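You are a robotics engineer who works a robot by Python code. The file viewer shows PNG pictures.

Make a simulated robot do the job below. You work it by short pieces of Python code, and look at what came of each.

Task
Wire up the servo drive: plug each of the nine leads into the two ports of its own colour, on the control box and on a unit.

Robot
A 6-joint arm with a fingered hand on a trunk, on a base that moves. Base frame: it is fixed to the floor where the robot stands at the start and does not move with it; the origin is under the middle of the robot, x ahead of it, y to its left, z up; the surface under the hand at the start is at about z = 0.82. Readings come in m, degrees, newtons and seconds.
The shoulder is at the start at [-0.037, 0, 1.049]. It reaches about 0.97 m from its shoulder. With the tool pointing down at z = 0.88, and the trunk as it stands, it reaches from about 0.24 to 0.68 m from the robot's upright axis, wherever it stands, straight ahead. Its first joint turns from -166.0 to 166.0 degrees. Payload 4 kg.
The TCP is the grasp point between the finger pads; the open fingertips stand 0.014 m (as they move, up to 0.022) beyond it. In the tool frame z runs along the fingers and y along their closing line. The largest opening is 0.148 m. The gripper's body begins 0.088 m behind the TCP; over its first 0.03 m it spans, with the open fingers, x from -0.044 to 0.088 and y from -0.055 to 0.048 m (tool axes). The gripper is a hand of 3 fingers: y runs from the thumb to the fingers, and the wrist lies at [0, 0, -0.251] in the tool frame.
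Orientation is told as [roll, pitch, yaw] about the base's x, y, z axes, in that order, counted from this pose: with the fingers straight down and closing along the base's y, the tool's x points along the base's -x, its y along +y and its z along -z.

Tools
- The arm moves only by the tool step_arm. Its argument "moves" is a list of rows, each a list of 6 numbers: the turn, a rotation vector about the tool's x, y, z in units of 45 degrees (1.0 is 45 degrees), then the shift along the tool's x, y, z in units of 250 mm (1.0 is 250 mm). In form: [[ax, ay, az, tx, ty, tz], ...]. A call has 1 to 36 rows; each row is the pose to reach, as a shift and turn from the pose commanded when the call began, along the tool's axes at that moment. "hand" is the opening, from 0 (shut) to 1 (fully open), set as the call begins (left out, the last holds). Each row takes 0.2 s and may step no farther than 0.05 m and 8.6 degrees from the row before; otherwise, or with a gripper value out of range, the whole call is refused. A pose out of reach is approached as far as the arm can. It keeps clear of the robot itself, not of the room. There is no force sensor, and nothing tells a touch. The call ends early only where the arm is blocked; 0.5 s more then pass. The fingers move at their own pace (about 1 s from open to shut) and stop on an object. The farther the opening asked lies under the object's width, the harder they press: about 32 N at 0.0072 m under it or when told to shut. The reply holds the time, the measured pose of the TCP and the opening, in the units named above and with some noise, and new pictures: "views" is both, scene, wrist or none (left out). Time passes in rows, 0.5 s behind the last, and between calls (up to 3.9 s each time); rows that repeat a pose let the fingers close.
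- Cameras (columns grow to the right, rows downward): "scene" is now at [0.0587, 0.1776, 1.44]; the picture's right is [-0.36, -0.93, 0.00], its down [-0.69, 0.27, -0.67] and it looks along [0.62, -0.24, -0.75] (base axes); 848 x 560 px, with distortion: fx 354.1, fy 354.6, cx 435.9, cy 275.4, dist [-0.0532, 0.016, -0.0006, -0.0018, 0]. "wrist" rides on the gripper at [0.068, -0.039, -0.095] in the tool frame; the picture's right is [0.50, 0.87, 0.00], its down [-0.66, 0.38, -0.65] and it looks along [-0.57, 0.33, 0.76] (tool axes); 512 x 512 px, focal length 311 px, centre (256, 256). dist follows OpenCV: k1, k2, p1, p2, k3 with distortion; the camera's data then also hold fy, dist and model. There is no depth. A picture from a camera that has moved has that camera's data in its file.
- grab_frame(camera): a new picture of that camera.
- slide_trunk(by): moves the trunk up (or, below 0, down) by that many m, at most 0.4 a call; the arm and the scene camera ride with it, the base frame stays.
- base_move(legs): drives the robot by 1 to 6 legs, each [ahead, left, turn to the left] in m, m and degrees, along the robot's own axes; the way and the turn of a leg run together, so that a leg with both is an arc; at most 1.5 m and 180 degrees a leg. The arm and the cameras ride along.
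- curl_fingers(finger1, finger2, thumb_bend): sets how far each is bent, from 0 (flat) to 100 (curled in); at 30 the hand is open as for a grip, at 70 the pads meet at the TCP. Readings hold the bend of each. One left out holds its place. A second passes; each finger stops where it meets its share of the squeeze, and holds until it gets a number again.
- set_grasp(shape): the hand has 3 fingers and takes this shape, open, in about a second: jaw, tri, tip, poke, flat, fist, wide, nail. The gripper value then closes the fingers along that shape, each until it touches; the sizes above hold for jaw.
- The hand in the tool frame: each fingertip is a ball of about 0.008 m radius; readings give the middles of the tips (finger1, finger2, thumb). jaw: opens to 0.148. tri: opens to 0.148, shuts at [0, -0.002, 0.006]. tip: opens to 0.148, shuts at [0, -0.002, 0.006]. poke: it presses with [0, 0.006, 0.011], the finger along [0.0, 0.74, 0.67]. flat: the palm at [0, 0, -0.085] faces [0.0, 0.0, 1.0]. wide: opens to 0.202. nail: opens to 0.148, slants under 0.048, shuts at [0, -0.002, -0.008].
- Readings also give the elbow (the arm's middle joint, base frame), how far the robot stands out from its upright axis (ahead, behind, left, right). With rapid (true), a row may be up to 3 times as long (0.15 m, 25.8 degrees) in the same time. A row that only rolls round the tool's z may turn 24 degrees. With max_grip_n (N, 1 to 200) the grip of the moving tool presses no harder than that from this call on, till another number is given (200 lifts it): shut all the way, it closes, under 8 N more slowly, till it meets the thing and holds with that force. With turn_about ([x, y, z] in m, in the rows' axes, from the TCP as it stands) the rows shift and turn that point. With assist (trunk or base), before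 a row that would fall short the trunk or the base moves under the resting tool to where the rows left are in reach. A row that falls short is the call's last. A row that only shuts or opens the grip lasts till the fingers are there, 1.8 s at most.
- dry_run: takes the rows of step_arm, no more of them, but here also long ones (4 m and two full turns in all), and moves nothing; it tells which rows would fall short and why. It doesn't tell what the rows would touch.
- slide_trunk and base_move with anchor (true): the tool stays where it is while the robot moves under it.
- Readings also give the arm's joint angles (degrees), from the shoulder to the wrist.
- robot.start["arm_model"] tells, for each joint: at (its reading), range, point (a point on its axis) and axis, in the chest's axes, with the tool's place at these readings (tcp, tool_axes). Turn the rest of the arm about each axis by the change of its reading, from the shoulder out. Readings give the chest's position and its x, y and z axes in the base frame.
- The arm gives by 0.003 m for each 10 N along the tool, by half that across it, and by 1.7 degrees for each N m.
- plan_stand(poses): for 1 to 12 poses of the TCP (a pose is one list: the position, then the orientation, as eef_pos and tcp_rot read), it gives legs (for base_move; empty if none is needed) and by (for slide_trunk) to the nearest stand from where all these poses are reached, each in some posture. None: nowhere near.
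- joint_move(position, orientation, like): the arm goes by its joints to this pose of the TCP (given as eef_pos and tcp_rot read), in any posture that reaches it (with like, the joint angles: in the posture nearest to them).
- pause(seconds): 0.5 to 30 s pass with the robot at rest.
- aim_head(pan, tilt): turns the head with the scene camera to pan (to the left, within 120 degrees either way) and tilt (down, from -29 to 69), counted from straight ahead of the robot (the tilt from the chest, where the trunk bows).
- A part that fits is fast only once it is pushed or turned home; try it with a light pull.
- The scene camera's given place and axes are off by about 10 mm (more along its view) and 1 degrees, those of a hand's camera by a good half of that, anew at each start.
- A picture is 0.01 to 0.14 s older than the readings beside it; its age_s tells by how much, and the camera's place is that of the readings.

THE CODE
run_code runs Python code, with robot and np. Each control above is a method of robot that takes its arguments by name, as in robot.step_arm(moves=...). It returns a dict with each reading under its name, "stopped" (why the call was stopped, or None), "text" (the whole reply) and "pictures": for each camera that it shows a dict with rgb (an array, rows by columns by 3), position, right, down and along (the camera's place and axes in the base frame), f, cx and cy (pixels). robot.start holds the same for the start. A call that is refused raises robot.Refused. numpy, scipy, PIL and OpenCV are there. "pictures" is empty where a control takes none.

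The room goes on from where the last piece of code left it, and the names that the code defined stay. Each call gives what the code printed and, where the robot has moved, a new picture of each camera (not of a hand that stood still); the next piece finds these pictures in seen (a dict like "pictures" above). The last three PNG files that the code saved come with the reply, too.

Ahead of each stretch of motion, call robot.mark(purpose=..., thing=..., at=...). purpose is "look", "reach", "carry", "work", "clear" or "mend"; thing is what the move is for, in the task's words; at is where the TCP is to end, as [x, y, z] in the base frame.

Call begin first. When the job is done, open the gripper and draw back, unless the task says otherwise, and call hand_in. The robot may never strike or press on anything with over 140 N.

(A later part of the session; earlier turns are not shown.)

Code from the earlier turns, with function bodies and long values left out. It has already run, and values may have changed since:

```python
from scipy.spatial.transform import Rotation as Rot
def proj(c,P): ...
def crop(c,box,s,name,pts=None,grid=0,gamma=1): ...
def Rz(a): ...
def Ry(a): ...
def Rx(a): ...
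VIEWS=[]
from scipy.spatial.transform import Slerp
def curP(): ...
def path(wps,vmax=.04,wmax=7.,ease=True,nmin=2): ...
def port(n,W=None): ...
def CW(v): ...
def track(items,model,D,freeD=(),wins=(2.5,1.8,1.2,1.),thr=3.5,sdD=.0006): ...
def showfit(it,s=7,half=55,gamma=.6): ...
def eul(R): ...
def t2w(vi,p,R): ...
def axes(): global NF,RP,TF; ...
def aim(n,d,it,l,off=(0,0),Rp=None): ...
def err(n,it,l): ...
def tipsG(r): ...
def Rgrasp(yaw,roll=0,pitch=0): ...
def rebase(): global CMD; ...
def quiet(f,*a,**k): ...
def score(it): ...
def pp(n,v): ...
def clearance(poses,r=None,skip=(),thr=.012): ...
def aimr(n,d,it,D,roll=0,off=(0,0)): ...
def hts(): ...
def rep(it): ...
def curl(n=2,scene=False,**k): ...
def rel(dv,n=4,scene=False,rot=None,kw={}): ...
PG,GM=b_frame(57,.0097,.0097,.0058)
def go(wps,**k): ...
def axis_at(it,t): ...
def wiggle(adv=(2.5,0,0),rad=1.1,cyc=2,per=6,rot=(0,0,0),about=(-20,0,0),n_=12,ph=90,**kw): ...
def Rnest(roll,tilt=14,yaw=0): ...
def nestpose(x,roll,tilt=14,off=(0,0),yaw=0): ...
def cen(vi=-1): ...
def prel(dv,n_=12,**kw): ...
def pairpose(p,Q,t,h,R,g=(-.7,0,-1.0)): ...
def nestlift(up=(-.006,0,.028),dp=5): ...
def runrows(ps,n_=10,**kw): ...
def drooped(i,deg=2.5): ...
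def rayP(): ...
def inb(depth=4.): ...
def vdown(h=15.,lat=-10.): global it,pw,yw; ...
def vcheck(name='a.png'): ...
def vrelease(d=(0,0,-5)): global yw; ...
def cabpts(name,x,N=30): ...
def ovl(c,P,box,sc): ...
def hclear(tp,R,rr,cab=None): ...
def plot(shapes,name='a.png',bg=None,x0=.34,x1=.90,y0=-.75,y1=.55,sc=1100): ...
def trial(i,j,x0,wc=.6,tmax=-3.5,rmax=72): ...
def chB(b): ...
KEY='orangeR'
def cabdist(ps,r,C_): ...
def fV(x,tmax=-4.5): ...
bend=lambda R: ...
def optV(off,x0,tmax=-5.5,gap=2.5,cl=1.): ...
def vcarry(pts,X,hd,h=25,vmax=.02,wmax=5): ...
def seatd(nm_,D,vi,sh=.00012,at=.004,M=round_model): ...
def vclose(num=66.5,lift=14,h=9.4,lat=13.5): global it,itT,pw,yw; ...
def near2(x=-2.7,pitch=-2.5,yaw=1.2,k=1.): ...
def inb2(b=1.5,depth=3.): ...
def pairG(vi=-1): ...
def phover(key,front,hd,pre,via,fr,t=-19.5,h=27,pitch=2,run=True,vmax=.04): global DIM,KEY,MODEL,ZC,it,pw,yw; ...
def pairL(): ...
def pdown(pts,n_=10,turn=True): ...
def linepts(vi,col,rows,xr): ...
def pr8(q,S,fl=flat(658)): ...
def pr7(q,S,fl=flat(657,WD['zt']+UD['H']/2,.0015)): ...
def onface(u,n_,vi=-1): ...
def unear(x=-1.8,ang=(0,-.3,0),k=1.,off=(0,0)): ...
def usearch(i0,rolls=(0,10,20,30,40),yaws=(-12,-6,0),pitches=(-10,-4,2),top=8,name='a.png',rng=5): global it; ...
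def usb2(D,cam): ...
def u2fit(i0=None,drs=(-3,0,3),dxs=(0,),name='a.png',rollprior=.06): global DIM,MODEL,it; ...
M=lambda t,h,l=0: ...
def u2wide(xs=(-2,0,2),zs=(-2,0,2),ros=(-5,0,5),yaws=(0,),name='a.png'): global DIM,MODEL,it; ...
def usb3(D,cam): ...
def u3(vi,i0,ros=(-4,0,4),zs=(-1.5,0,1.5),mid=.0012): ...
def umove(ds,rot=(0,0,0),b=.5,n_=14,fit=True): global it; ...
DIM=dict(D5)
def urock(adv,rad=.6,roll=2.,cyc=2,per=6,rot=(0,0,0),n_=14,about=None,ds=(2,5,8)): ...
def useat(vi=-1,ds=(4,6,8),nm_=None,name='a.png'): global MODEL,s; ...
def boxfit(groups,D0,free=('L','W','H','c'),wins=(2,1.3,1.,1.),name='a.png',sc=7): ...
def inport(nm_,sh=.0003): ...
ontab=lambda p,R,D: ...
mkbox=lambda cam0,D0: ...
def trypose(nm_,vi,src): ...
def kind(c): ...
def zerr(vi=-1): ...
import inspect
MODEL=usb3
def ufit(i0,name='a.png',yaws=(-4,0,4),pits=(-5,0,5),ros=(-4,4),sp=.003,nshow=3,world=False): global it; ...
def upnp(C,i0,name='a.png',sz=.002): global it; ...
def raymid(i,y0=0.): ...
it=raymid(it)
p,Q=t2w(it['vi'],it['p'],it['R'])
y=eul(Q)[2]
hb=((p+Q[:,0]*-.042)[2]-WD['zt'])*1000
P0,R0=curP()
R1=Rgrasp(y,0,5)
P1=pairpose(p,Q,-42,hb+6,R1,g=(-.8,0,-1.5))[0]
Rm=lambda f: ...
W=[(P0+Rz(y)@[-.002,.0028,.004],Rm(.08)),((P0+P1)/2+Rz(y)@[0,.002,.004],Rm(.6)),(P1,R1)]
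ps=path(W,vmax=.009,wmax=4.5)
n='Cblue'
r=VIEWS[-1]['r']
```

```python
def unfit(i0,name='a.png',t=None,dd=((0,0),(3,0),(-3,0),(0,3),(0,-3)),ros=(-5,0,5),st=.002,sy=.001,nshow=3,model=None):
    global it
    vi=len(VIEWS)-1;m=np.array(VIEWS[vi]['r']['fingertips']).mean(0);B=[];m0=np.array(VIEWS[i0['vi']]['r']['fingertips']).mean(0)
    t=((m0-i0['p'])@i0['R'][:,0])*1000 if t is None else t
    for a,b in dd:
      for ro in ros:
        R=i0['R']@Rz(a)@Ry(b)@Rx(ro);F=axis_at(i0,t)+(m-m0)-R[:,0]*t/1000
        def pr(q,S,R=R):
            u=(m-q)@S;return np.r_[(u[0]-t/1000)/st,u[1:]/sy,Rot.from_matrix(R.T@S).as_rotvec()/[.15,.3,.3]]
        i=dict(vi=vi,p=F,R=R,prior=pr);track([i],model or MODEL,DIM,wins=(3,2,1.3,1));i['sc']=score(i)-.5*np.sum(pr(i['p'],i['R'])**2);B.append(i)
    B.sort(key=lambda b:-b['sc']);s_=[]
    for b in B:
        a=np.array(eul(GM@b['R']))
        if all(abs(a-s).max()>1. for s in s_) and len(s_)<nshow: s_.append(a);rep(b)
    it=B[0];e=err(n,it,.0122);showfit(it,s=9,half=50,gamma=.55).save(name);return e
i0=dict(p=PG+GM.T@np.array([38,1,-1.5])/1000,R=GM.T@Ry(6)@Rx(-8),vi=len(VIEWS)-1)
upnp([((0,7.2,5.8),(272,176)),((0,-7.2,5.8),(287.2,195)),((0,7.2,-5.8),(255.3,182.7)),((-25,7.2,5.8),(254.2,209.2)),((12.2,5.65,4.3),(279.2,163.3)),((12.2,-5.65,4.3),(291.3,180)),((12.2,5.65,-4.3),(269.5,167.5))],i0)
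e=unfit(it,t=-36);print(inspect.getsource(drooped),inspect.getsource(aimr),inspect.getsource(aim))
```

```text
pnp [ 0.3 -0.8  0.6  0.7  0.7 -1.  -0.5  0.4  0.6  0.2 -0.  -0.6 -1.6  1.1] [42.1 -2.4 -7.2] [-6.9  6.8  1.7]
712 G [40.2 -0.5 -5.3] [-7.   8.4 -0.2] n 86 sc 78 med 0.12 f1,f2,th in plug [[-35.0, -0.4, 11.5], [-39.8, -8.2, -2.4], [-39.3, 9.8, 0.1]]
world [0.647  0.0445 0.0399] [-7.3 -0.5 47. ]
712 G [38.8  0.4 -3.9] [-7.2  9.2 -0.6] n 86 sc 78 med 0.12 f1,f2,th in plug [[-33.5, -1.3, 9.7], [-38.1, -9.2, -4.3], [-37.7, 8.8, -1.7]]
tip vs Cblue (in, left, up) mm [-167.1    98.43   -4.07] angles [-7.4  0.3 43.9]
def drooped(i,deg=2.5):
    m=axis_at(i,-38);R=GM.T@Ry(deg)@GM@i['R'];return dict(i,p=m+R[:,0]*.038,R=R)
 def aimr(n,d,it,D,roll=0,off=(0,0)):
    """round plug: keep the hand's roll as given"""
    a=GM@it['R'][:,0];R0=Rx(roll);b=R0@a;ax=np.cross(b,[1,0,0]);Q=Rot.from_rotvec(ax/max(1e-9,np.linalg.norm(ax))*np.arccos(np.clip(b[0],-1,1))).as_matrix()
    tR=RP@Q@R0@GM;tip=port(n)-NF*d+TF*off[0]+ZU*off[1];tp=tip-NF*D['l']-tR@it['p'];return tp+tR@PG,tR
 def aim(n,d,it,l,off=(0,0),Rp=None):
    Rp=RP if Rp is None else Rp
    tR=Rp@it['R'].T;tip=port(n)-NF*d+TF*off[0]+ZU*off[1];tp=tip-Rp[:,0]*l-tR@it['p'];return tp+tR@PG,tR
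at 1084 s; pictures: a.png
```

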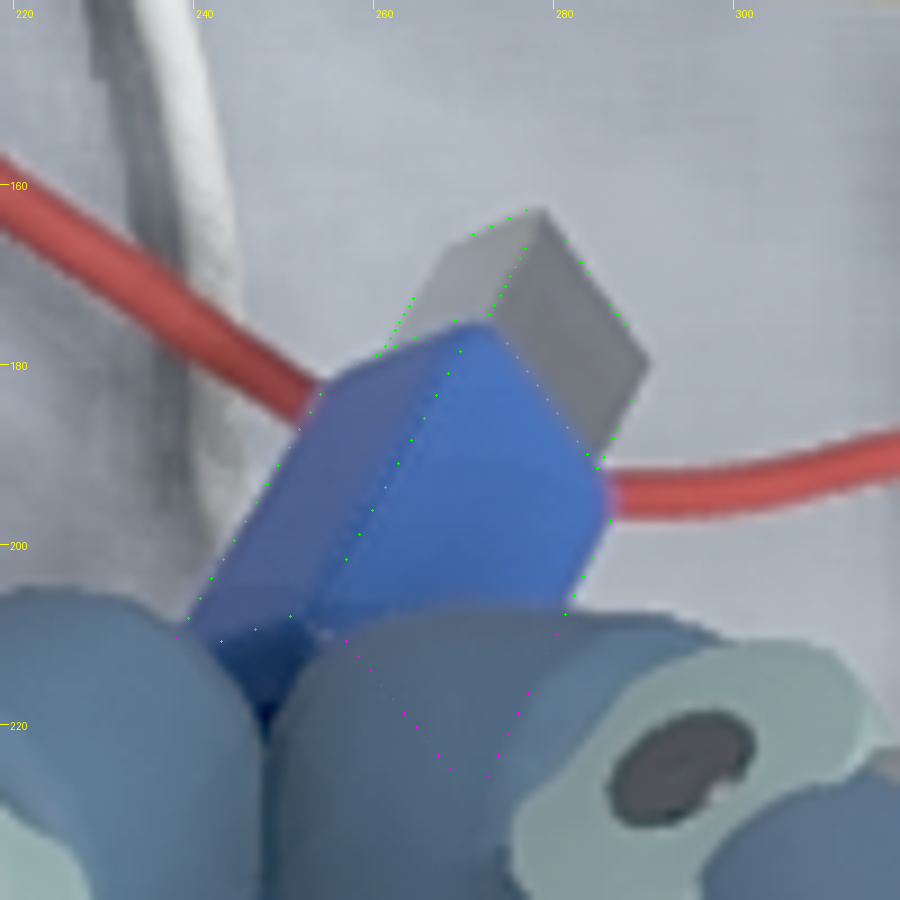

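```python
for ro in (0,3,7):
    for tl in (22,11):
        print(ro,tl,end=' ');clearance([nestpose(-33,ro,tl)],thr=.008)
```

```text
0 22 clearance mm: {'Cgrey': (3.3, 'thdip', 0), 'Cgreen': (3.3, 'f2dip', 0)}
0 11 clearance mm: {'Cgrey': (4.3, 'thdip', 0), 'Cgreen': (4.3, 'f2dip', 0)}
3 22 clearance mm: {'Cgrey': (2.2, 'thdip', 0), 'Cgreen': (4.6, 'f2dip', 0)}
3 11 clearance mm: {'Cgrey': (3.1, 'thdip', 0), 'Cgreen': (5.6, 'f2dip', 0)}
7 22 clearance mm: {'Cgrey': (0.8, 'thdip', 0), 'Cgreen': (6.3, 'f2dip', 0)}
7 11 clearance mm: {'Cgrey': (1.5, 'thdip', 0), 'Cgreen': (7.4, 'f2dip', 0)}
at 1084 s; pictures: none, as the robot has not moved
```

```python
ROLL=6
tgt=aimr(n,.008,drooped(it,1.),dict(l=.0122),roll=ROLL);P0,R0=curP();print(P0,tgt[0]);Rm=lambda f:Slerp([0,1],Rot.from_matrix([R0,tgt[1]]))(f).as_matrix()
W=[(np.array([.662,-.010,.876]),Rm(.42)),(np.array([.700,-.034,.879]),Rm(.85)),(tgt[0]+RP@[-.028,0,.009],tgt[1]),(tgt[0]+RP@[-.010,0,.002],tgt[1]),tgt]
robot.mark(purpose='carry',thing='blue lead plug',at=[float(x) for x in tgt[0]])
rebase();go(W,vmax=.02,wmax=6,n=14,scene=False,usecmd=False);e=unfit(it);print('off the ray',(e-rayP()*e[0]).round(2),rayP())
c=CW(VIEWS[-1]);u=proj(c,port(n));crop(c,(u[0]-60,u[1]-35,u[0]+40,u[1]+85),8,None,gamma=.5,grid=10).save('b.png')
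```

```text
[0.619  0.0151 0.86  ] [ 0.7661 -0.041   0.8637]
clearance mm: {}
12 rows; q min [-14.  43.  92. -47. -54.  58.] max [ -6.  51. 112.  13. -40.  72.] err 0.0
locate 713 {'Cred': 3, 'Cgreen': 19, 'Cgrey': 33, 'Cblue': 28, 'Cwhite': 26} [0.67 0.33 0.8 ] [ 0.04  0.03 -0.01] 0.06
miss mm [0.4 0.8 0.7] deg [ 0.2 -0.1 -0.2] lag [0.4 0.8 0.7] bend [70.0, 70.0, 70.0] tips [[7.3, 0.6, 11.1], [0.8, -7.6, 1.2], [0.4, 5.9, 1.0]]
713 G [38.1  0.3 -2.6] [-10.6  10.6  -1.2] n 85 sc 65 med 0.22 f1,f2,th in plug [[-32.8, -1.8, 7.5], [-37.2, -7.9, -4.7], [-37.8, 5.4, -2.5]]
713 G [37.5  0.3 -2. ] [-4.8  9.8 -1. ] n 81 sc 59 med 0.23 f1,f2,th in plug [[-32.0, -0.9, 7.7], [-36.6, -8.2, -3.8], [-37.2, 5.2, -3.0]]
713 G [33.4  3.5  3.1] [-5.3  0.3  5.7] n 67 sc 51 med 0.19 f1,f2,th in plug [[-26.3, -1.0, 7.8], [-33.6, -7.6, -2.8], [-32.6, 5.9, -1.7]]
tip vs Cblue (in, left, up) mm [-8.49  0.21  2.53] angles [-4.3  0.4 -0.7]
off the ray [ 0.   -3.58 -3.19] [ 1.     -0.4469 -0.6734]
at 1087 s; pictures: scene, wrist, a.png, b.png
```

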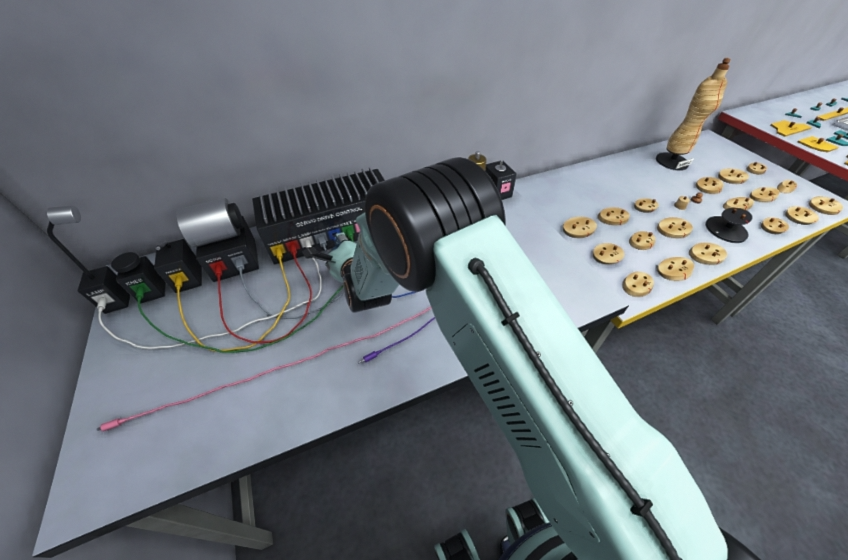

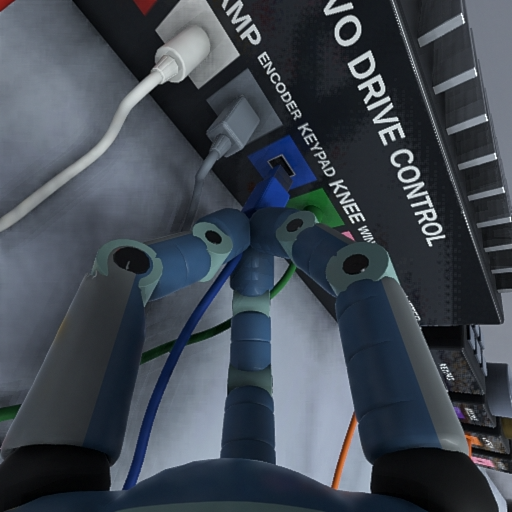

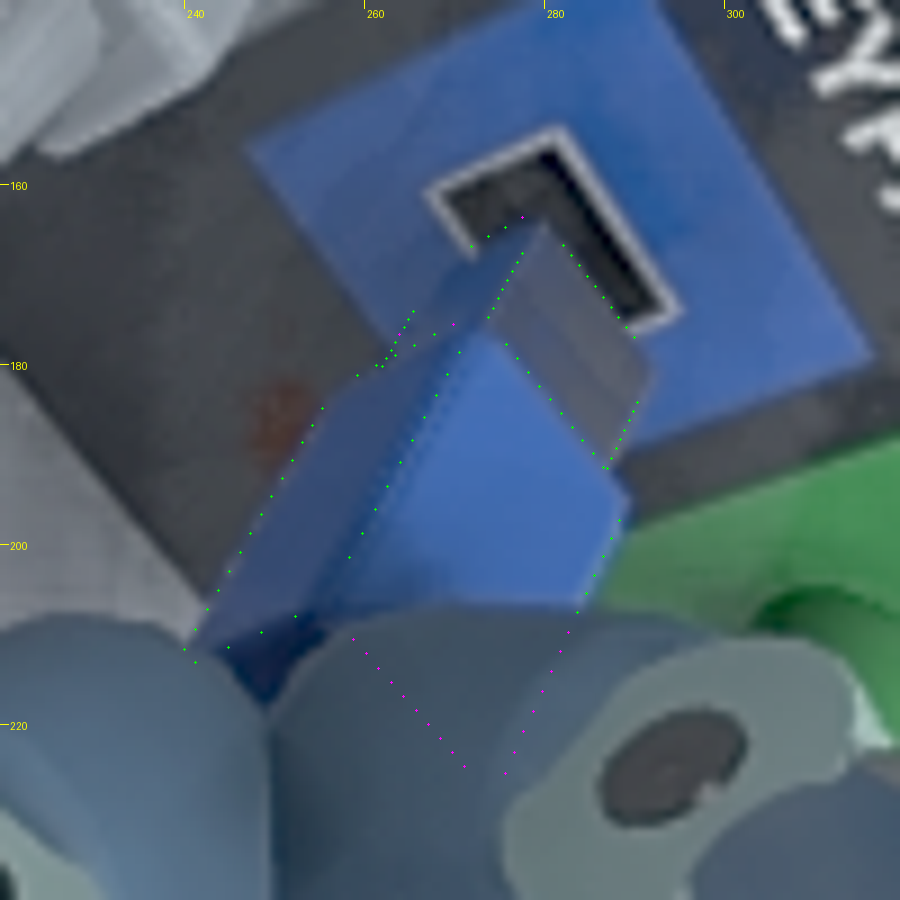

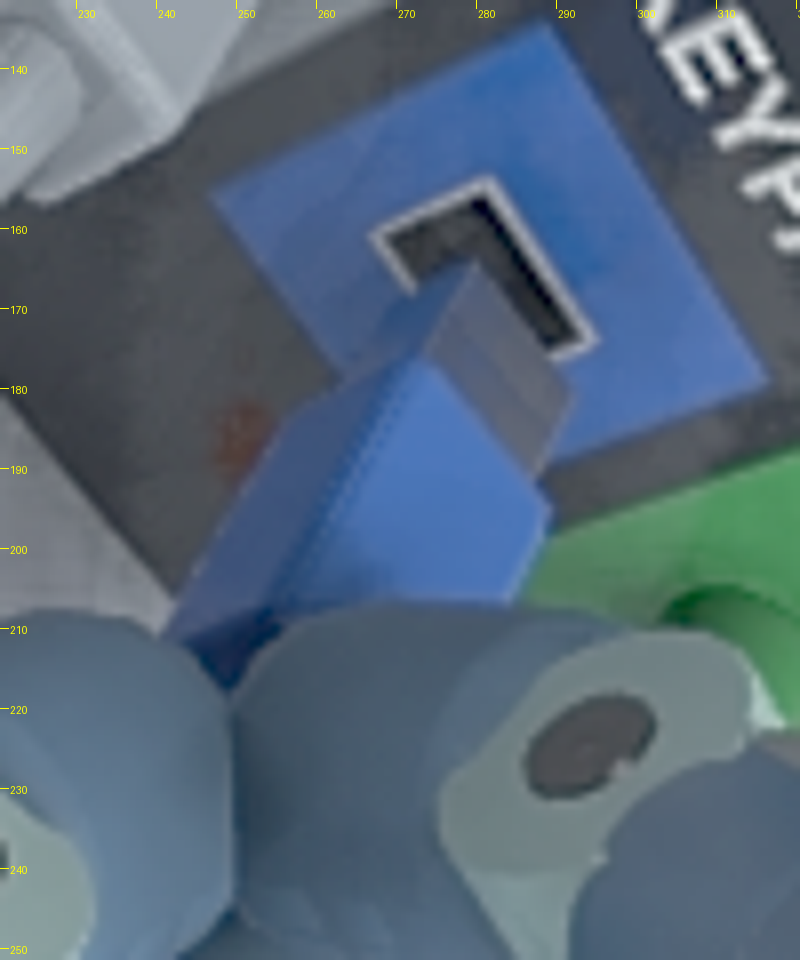

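```python
def unear(x=-3,ang=(0,-1,0),k=1.):
    robot.mark(purpose='work',thing=KEY[:-1]+' lead plug into its port',at=[float(v) for v in pp(n,(-36,0,-4))])
    e=quiet(err,n,it,.0122);p,Q=t2w(it['vi'],it['p'],it['R']);a=np.array(eul(RP.T@Q));tip=p+Q[:,0]*.0122;P,R=curP();d=rayP()*x-e
    rv=RP@(np.array(ang)-a)*k;ps=[]
    for f,g in ((.1,.45),(.45,.9),(1,1)):
        T=Rot.from_rotvec(rv*g,degrees=True).as_matrix();ps.append((tip+T@(P-tip)+RP@(d*[f,g,g])/1000,T@R))
    clearance(ps,thr=.005);runrows(ps,n_=16);e=unfit(it,st=.001);print('off the ray',(e-rayP()*e[0]).round(2),'ring',cen(),VIEWS[-1]['r']['bend'])
    c=CW(VIEWS[-1]);u=proj(c,port(n));crop(c,(u[0]-35,u[1]-25,u[0]+25,u[1]+45),14,None,gamma=.5,grid=10).save('b.png');return e
e=unear(-3,(-1.3,-.8,0))
```

```text
clearance mm: {}
miss [ 0.7 -0.7 -0.3] [ 0.1 -0.1  0.2] [-13.1, 52.4, 0.0, 91.0, 8.4, -41.1, 63.5] fingers [70.0, 70.0, 70.0] 0.0001 [[7.6, 3.7, 5.8999999999999995], [-6.8, 4.8999999999999995, 5.8], [-0.3, -7.0, 5.6]]
714 G [38.2  0.3 -2.8] [-9.7 10.8 -1. ] n 79 sc 64 med 0.11 f1,f2,th in plug [[-32.9, -1.6, 7.7], [-37.3, -7.9, -4.5], [-37.9, 5.4, -2.5]]
714 G [37.6  0.1 -2.3] [-9.8 10.  -2.7] n 76 sc 60 med 0.21 f1,f2,th in plug [[-32.2, -2.3, 7.6], [-36.5, -8.8, -4.5], [-37.5, 4.5, -2.6]]
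714 G [37.   1.3 -1.3] [-9.5  7.   2.2] n 74 sc 58 med 0.18 f1,f2,th in plug [[-31.0, -1.0, 8.7], [-36.6, -7.1, -3.1], [-36.4, 6.3, -1.1]]
tip vs Cblue (in, left, up) mm [-2.25  0.86  1.6 ] angles [-0.3 -0.7  0.4]
off the ray [ 0.   -0.06  0.05] ring [-50.5  -0.9   1.2] [70.0, 70.0, 70.0]
at 1088 s; pictures: scene, wrist, a.png, b.png
```

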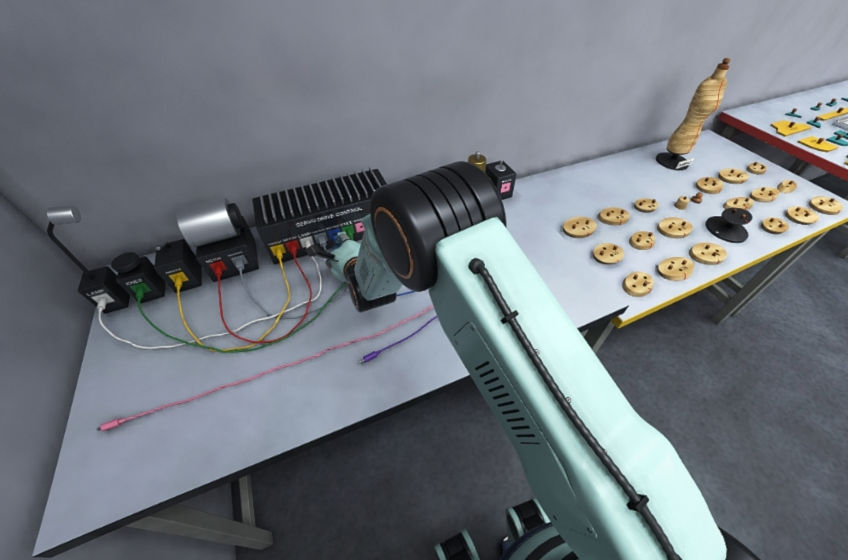

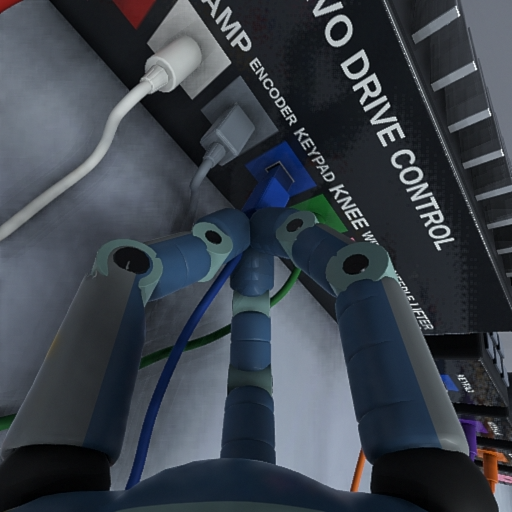

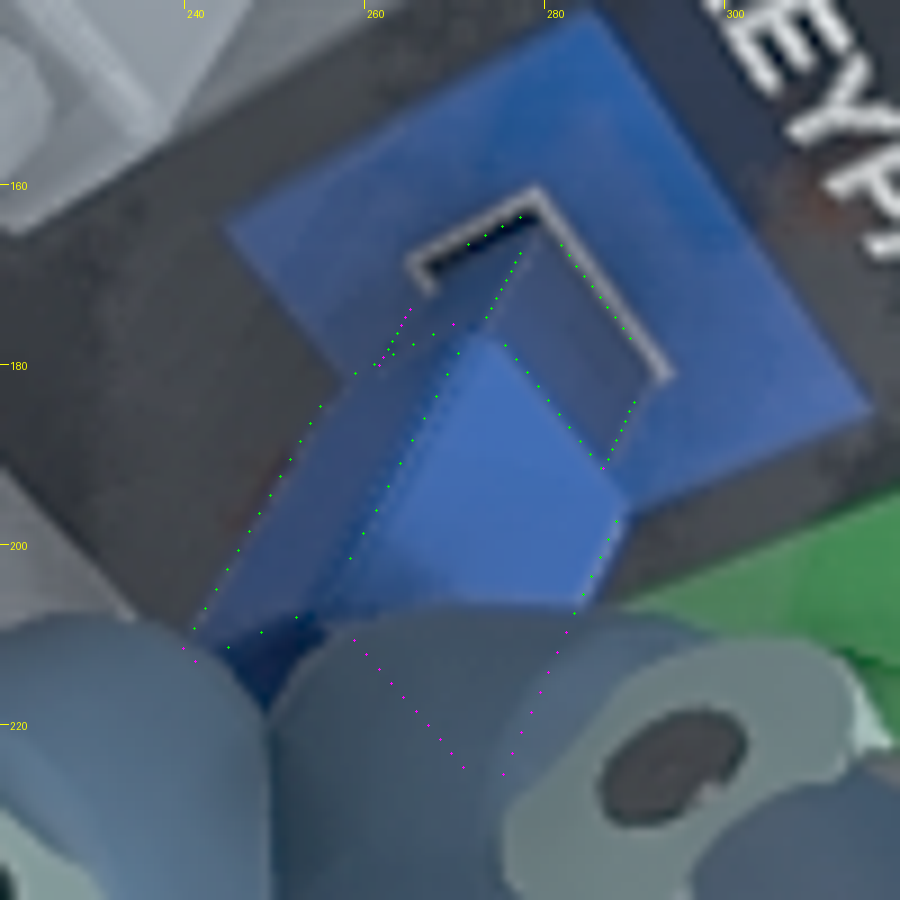

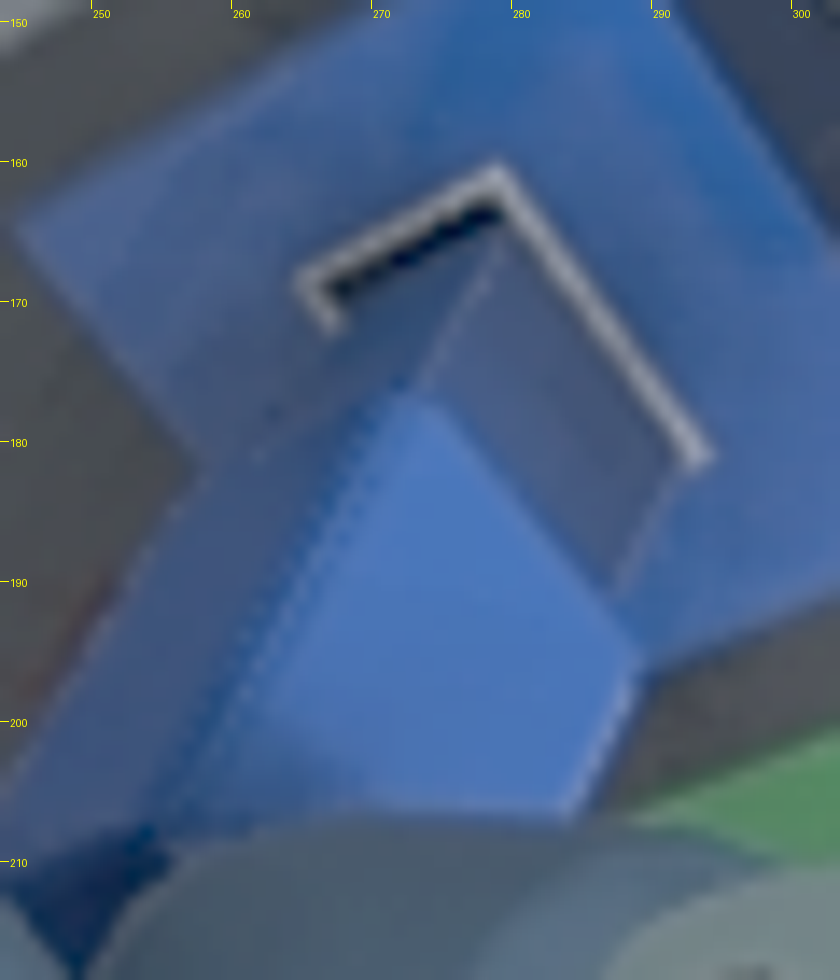

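```python
rebase();rel([(.6,-.35,-1.55),(2.5,-.35,-1.55),(4.8,-.1,-1.4)],n=14);print('ring',cen(),VIEWS[-1]['r']['bend']);e=unfit(it,st=.002)
c=CW(VIEWS[-1]);u=proj(c,port(n));crop(c,(u[0]-35,u[1]-25,u[0]+25,u[1]+45),14,None,gamma=.5,grid=10).save('b.png')
```

```text
locate 715 {'Cred': 9, 'Cgreen': 20, 'Cgrey': 34, 'Cblue': 25, 'Cwhite': 31} [ 1.52 -0.33  2.08] [ 0.04  0.08 -0.01] 0.05
moved [ 2.7   0.76 -0.89] asked [ 4.8 -0.1 -1.4] lag [-2.1  0.9  0.5] tips [[7.3, 0.6, 11.1], [0.8, -7.6, 1.2], [0.4, 5.9, 1.0]]
ring [-47.8  -0.1   0.3] [70.0, 70.0, 70.0]
715 G [37.9 -0.1 -3.2] [-9.7 11.7 -2. ] n 70 sc 60 med 0.15 f1,f2,th in plug [[-32.9, -1.7, 7.6], [-36.9, -8.2, -4.6], [-37.8, 5.2, -2.7]]
715 G [37.2 -0.3 -2.6] [-9.3 10.5 -3.7] n 73 sc 58 med 0.14 f1,f2,th in plug [[-31.9, -2.3, 7.7], [-36.0, -9.0, -4.4], [-37.2, 4.3, -2.6]]
715 G [35.8  1.1 -0.8] [-3.8  7.2  1.4] n 73 sc 55 med 0.21 f1,f2,th in plug [[-29.8, -0.3, 8.2], [-35.2, -7.6, -2.9], [-35.2, 5.8, -2.2]]
tip vs Cblue (in, left, up) mm [ 0.29  1.04 -0.12] angles [-0.2  0.4 -0.5]
at 1089 s; pictures: scene, wrist, a.png, b.png
```

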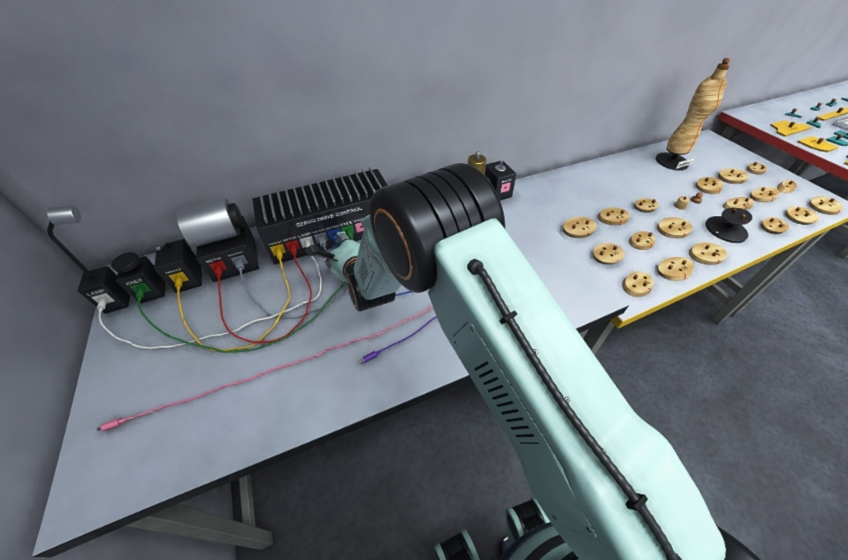

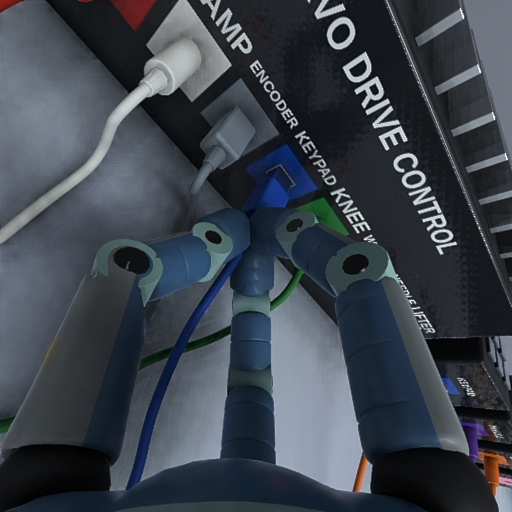

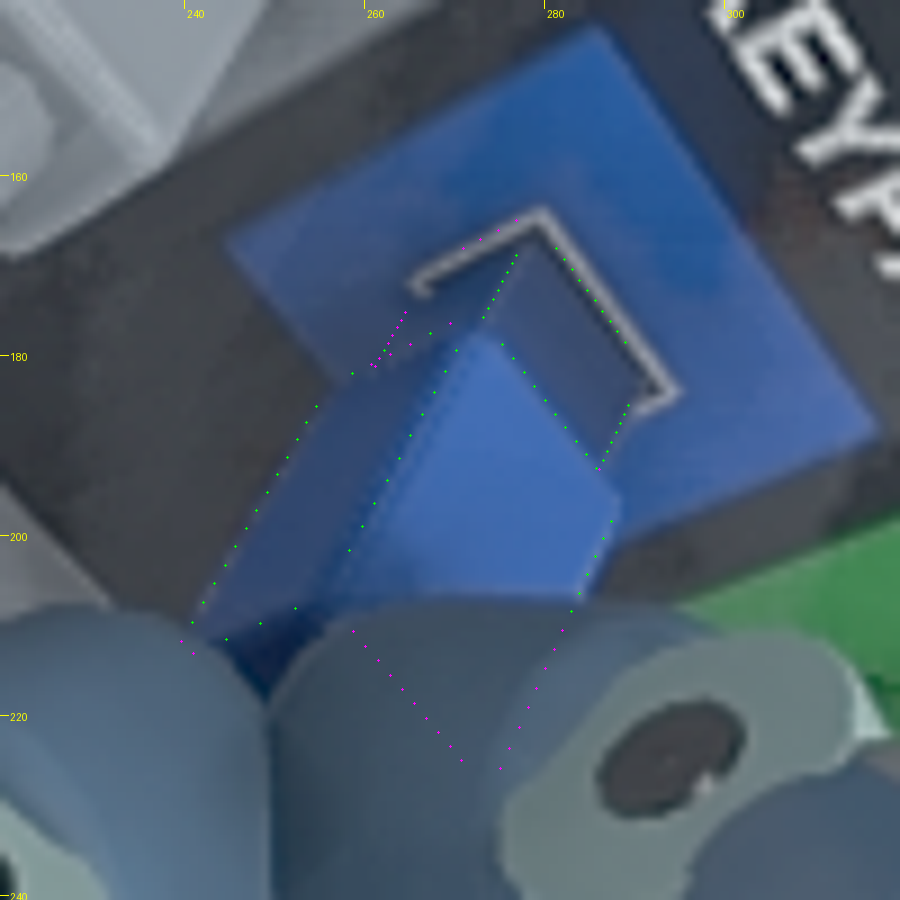

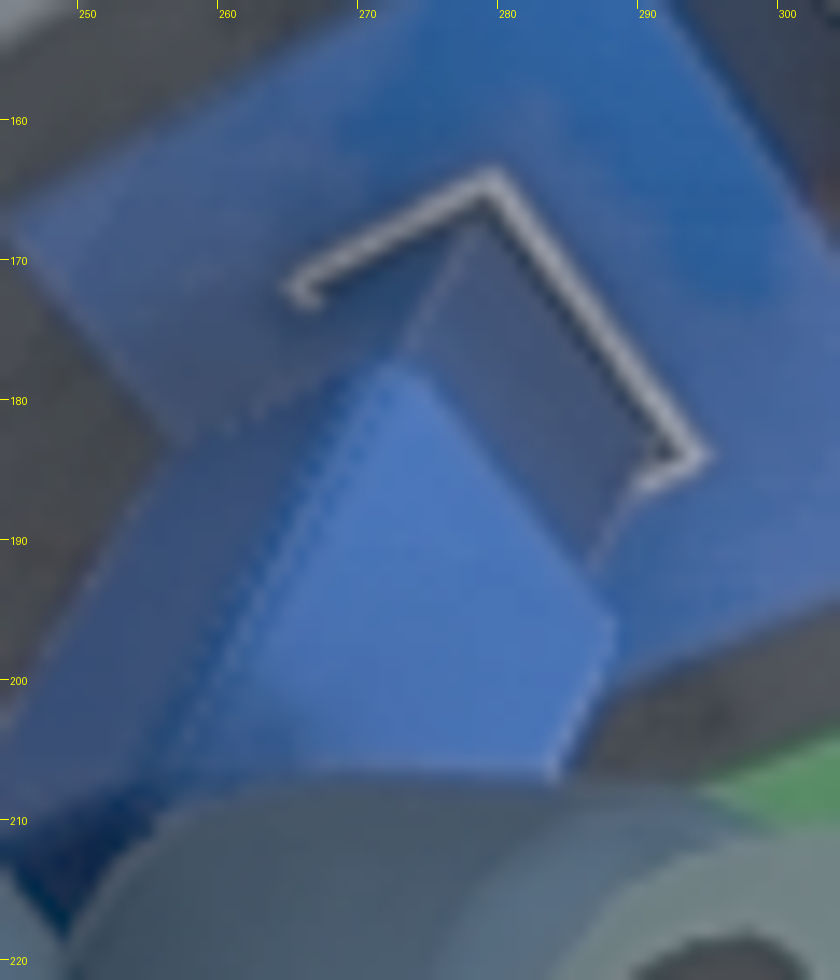

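```python
def ulook(st=.002):
    print('ring',cen(),VIEWS[-1]['r']['bend']);e=unfit(it,st=st,nshow=2)
    c=CW(VIEWS[-1]);u=proj(c,port(n));crop(c,(u[0]-40,u[1]-30,u[0]+30,u[1]+55),12,None,gamma=.5,grid=10).save('b.png');return e
c=cen();wiggle(adv=(5,-c[1]-.5,-c[2]*.5+.2),rad=.6,cyc=1,about=tuple(c));e=ulook()
```

```text
clearance mm: {}
locate 716 {'Cred': 9, 'Cgreen': 12, 'Cgrey': 34, 'Cblue': 24, 'Cwhite': 32} [1.28 0.48 0.43] [ 0.05  0.05 -0.05] 0.08
bend [70.0, 69.0, 69.0] lag [-3.   1.3  0.9] tips [[-40.6, -0.2, 8.3], [-45.1, -6.8, -4.3], [-45.7, 10.4, -2.1]] hand [  9.4 -11.4  -0.4]
ring [-43.8   1.1   0.6] [70.0, 69.0, 69.0]
716 G [36.7  0.1 -3.1] [-9.  11.3 -3.3] n 65 sc 49 med 0.21 f1,f2,th in plug [[-31.6, -2.5, 7.9], [-35.9, -9.4, -4.7], [-36.9, 7.8, -2.7]]
716 G [36.   0.4 -2. ] [-8.   8.8 -3.7] n 66 sc 50 med 0.23 f1,f2,th in plug [[-30.3, -2.8, 8.3], [-35.0, -10.0, -4.0], [-36.2, 7.2, -2.3]]
tip vs Cblue (in, left, up) mm [3.21 1.09 0.29] angles [ 0.8  0.2 -1.7]
at 1090 s; pictures: scene, wrist, a.png, b.png
```

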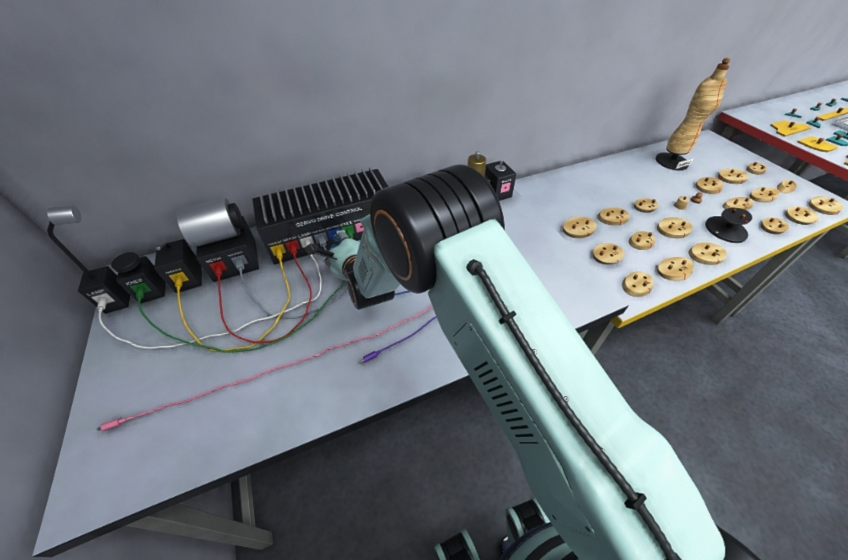

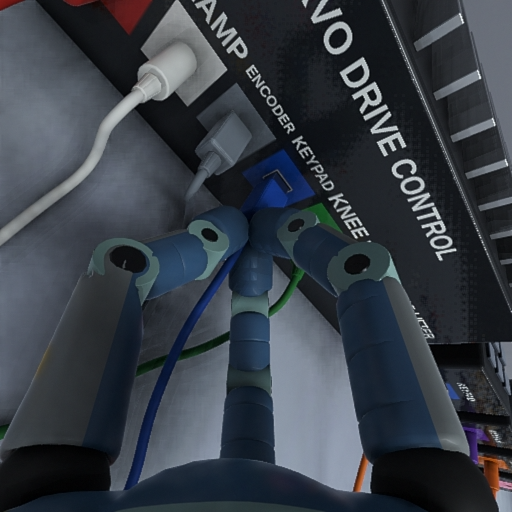

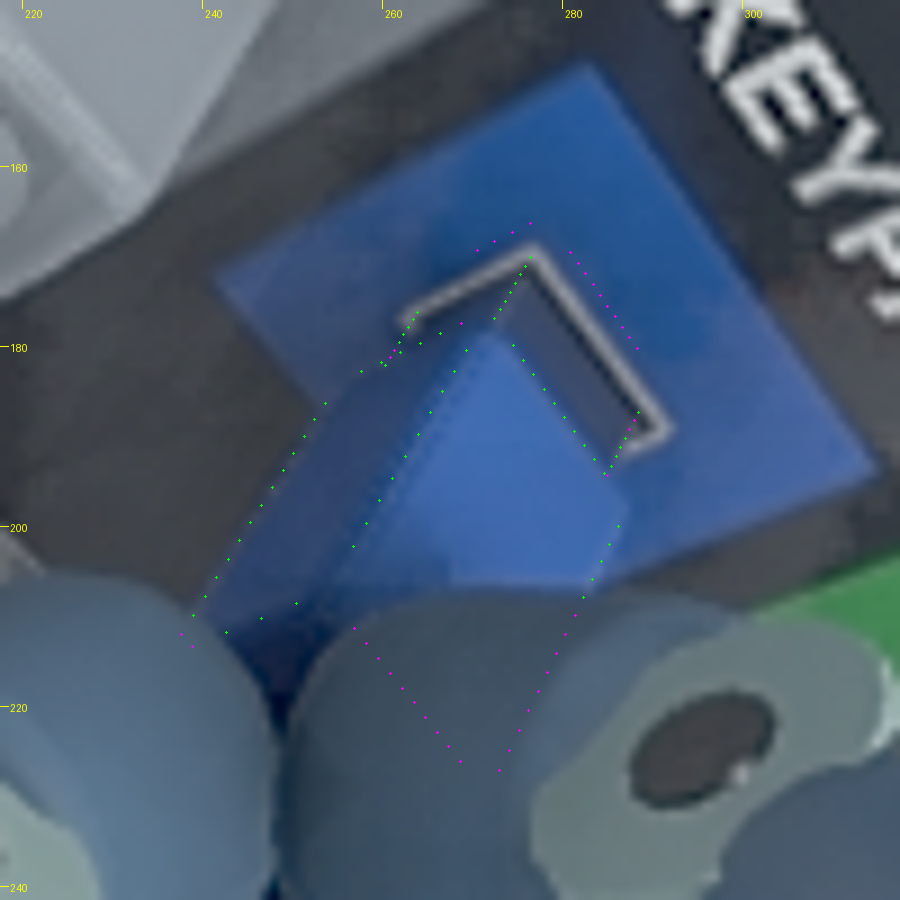

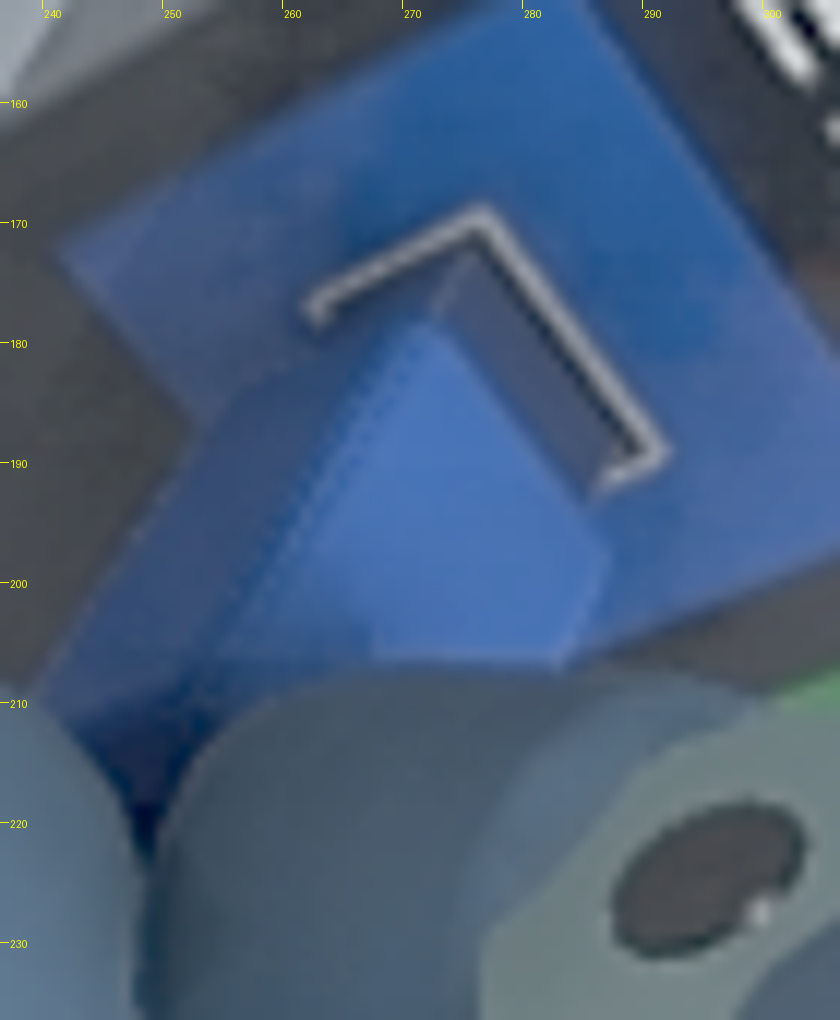

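```python
ROLL=7.5;c=cen();P,R=curP();rot=RP.T@Rot.from_matrix(Rnest(ROLL,11)@R.T).as_rotvec(degrees=True);print(rot)
wiggle(adv=(6.5,-c[1]*.8,-c[2]+.6),rad=.7,cyc=2,rot=rot,about=tuple(c));useat(ds=(6,8,10))
c=CW(VIEWS[-1]);u=proj(c,port(n));crop(c,(u[0]-50,u[1]-30,u[0]+40,u[1]+80),9,None,gamma=.5,grid=10).save('b.png');print(cen())
```

```text
[ -1.8156 -10.2622  -4.3987]
clearance mm: {}
locate 717 {'Cred': 10, 'Cgreen': 3, 'Cgrey': 32, 'Cblue': 20, 'Cwhite': 33} [-0.31 -0.8   0.87] [-0.01  0.06 -0.02] 0.07
bend [70.0, 69.0, 69.0] lag [-3.4  0.8  0.9] tips [[-36.7, -1.6, 8.5], [-38.7, -9.6, -4.1], [-38.3, 9.0, -2.6]] hand [  8.  -21.5  -4.7]
37 0.32 front face vs plate -5.58 [ 0.7  0.9 -0.9] rear [-30.3   0.7   0.4]
35 0.28 front face vs plate -5.15 [ 0.2 -1.1  1.1] rear [-29.8  -0.5  -0.7]
35 0.3 front face vs plate -5.12 [ 0.2 -1.1  1.2] rear [-29.8  -0.5  -0.7]
[-37.9  -0.7   0.6]
at 1093 s; pictures: scene, wrist, a.png, b.png
```

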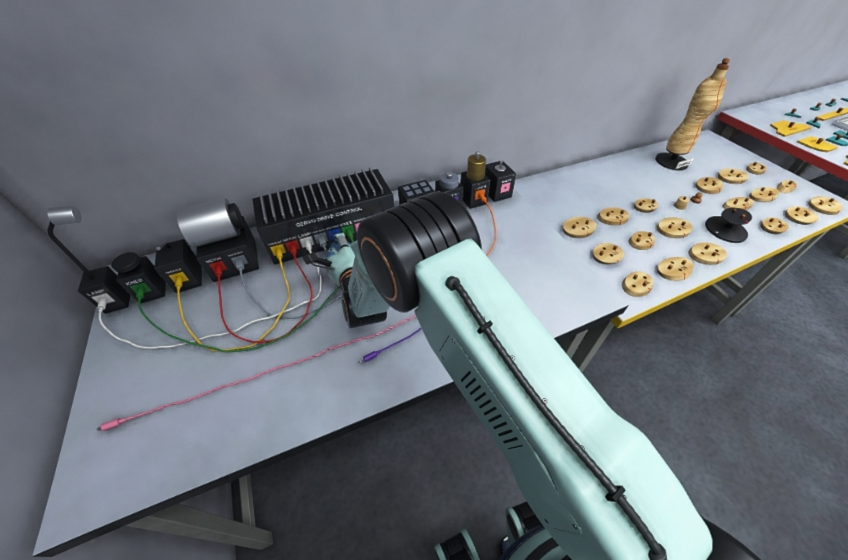

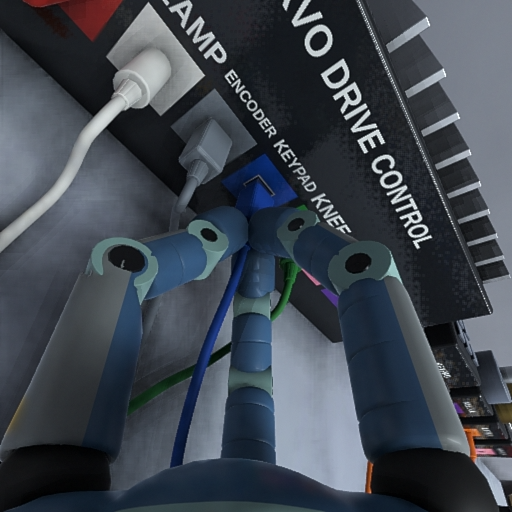

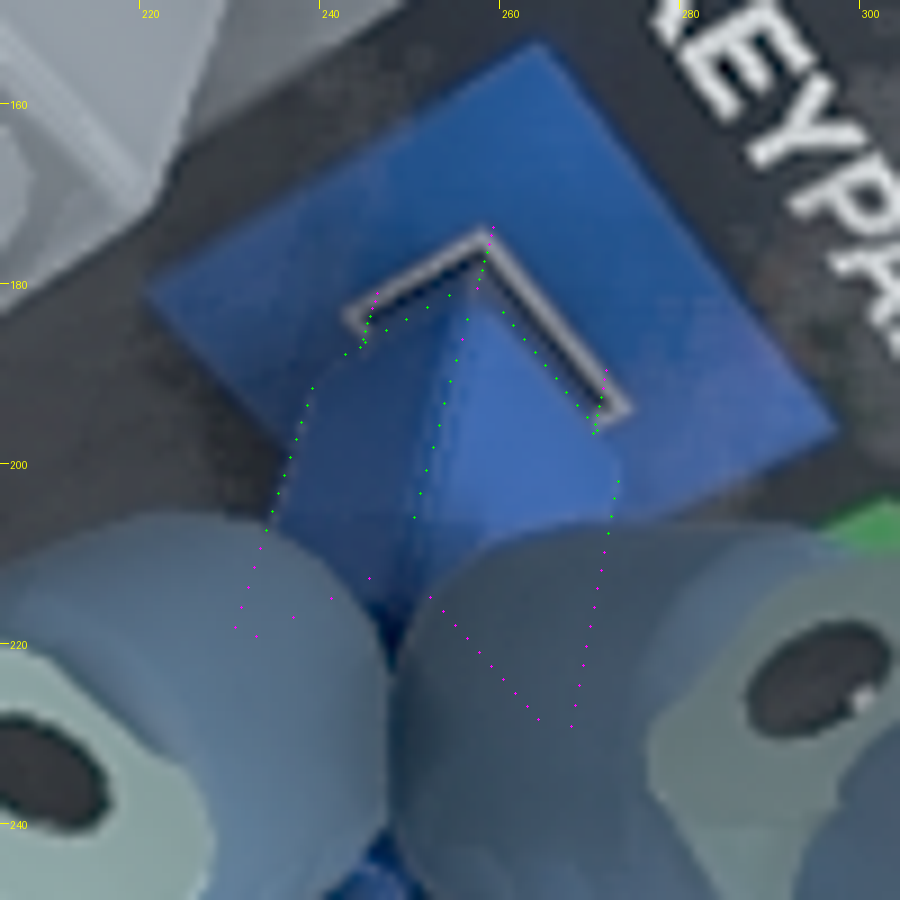

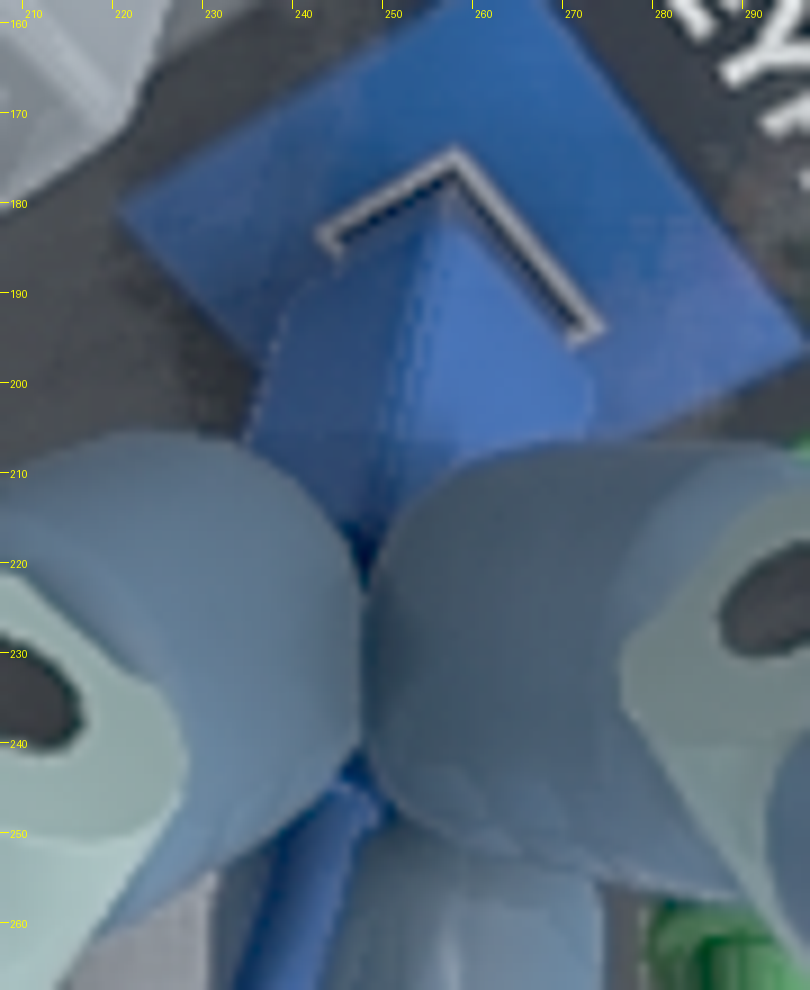

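```python
c=cen();wiggle(adv=(9,-c[1]*.6,(.6-c[2])*.6),rad=.8,cyc=2,about=tuple(c));useat(ds=(9,11,12))
c=CW(VIEWS[-1]);u=proj(c,port(n));crop(c,(u[0]-50,u[1]-30,u[0]+40,u[1]+80),9,None,gamma=.5,grid=10).save('b.png');print(cen())
```

```text
clearance mm: {'Cgrey': (-1.3, 'thdip', 11)}
locate 718 {'Cwhite': 33, 'Cred': 11, 'Cblue': 16, 'Cgrey': 32} [ 0.41  0.13 -0.14] [ 0.   -0.01  0.04] 0.11
bend [70.0, 69.0, 70.0] lag [-9.4  1.5  0.8] tips [[-32.6, -1.3, 8.5], [-35.7, -8.4, -4.1], [-34.1, 9.2, -3.4]] hand [  7.9 -21.4  -4.7]
31 0.15 front face vs plate 0.33 [-1.  -2.8  0. ] rear [-24.3   0.2  -1.4]
30 0.17 front face vs plate 0.34 [-0.8 -2.9 -0. ] rear [-24.3   0.2  -1.4]
29 0.17 front face vs plate 0.32 [-0.5 -2.9 -0.3] rear [-24.3   0.3  -1.5]
[-34.1  -0.2   0.3]
at 1097 s; pictures: scene, wrist, a.png, b.png
```

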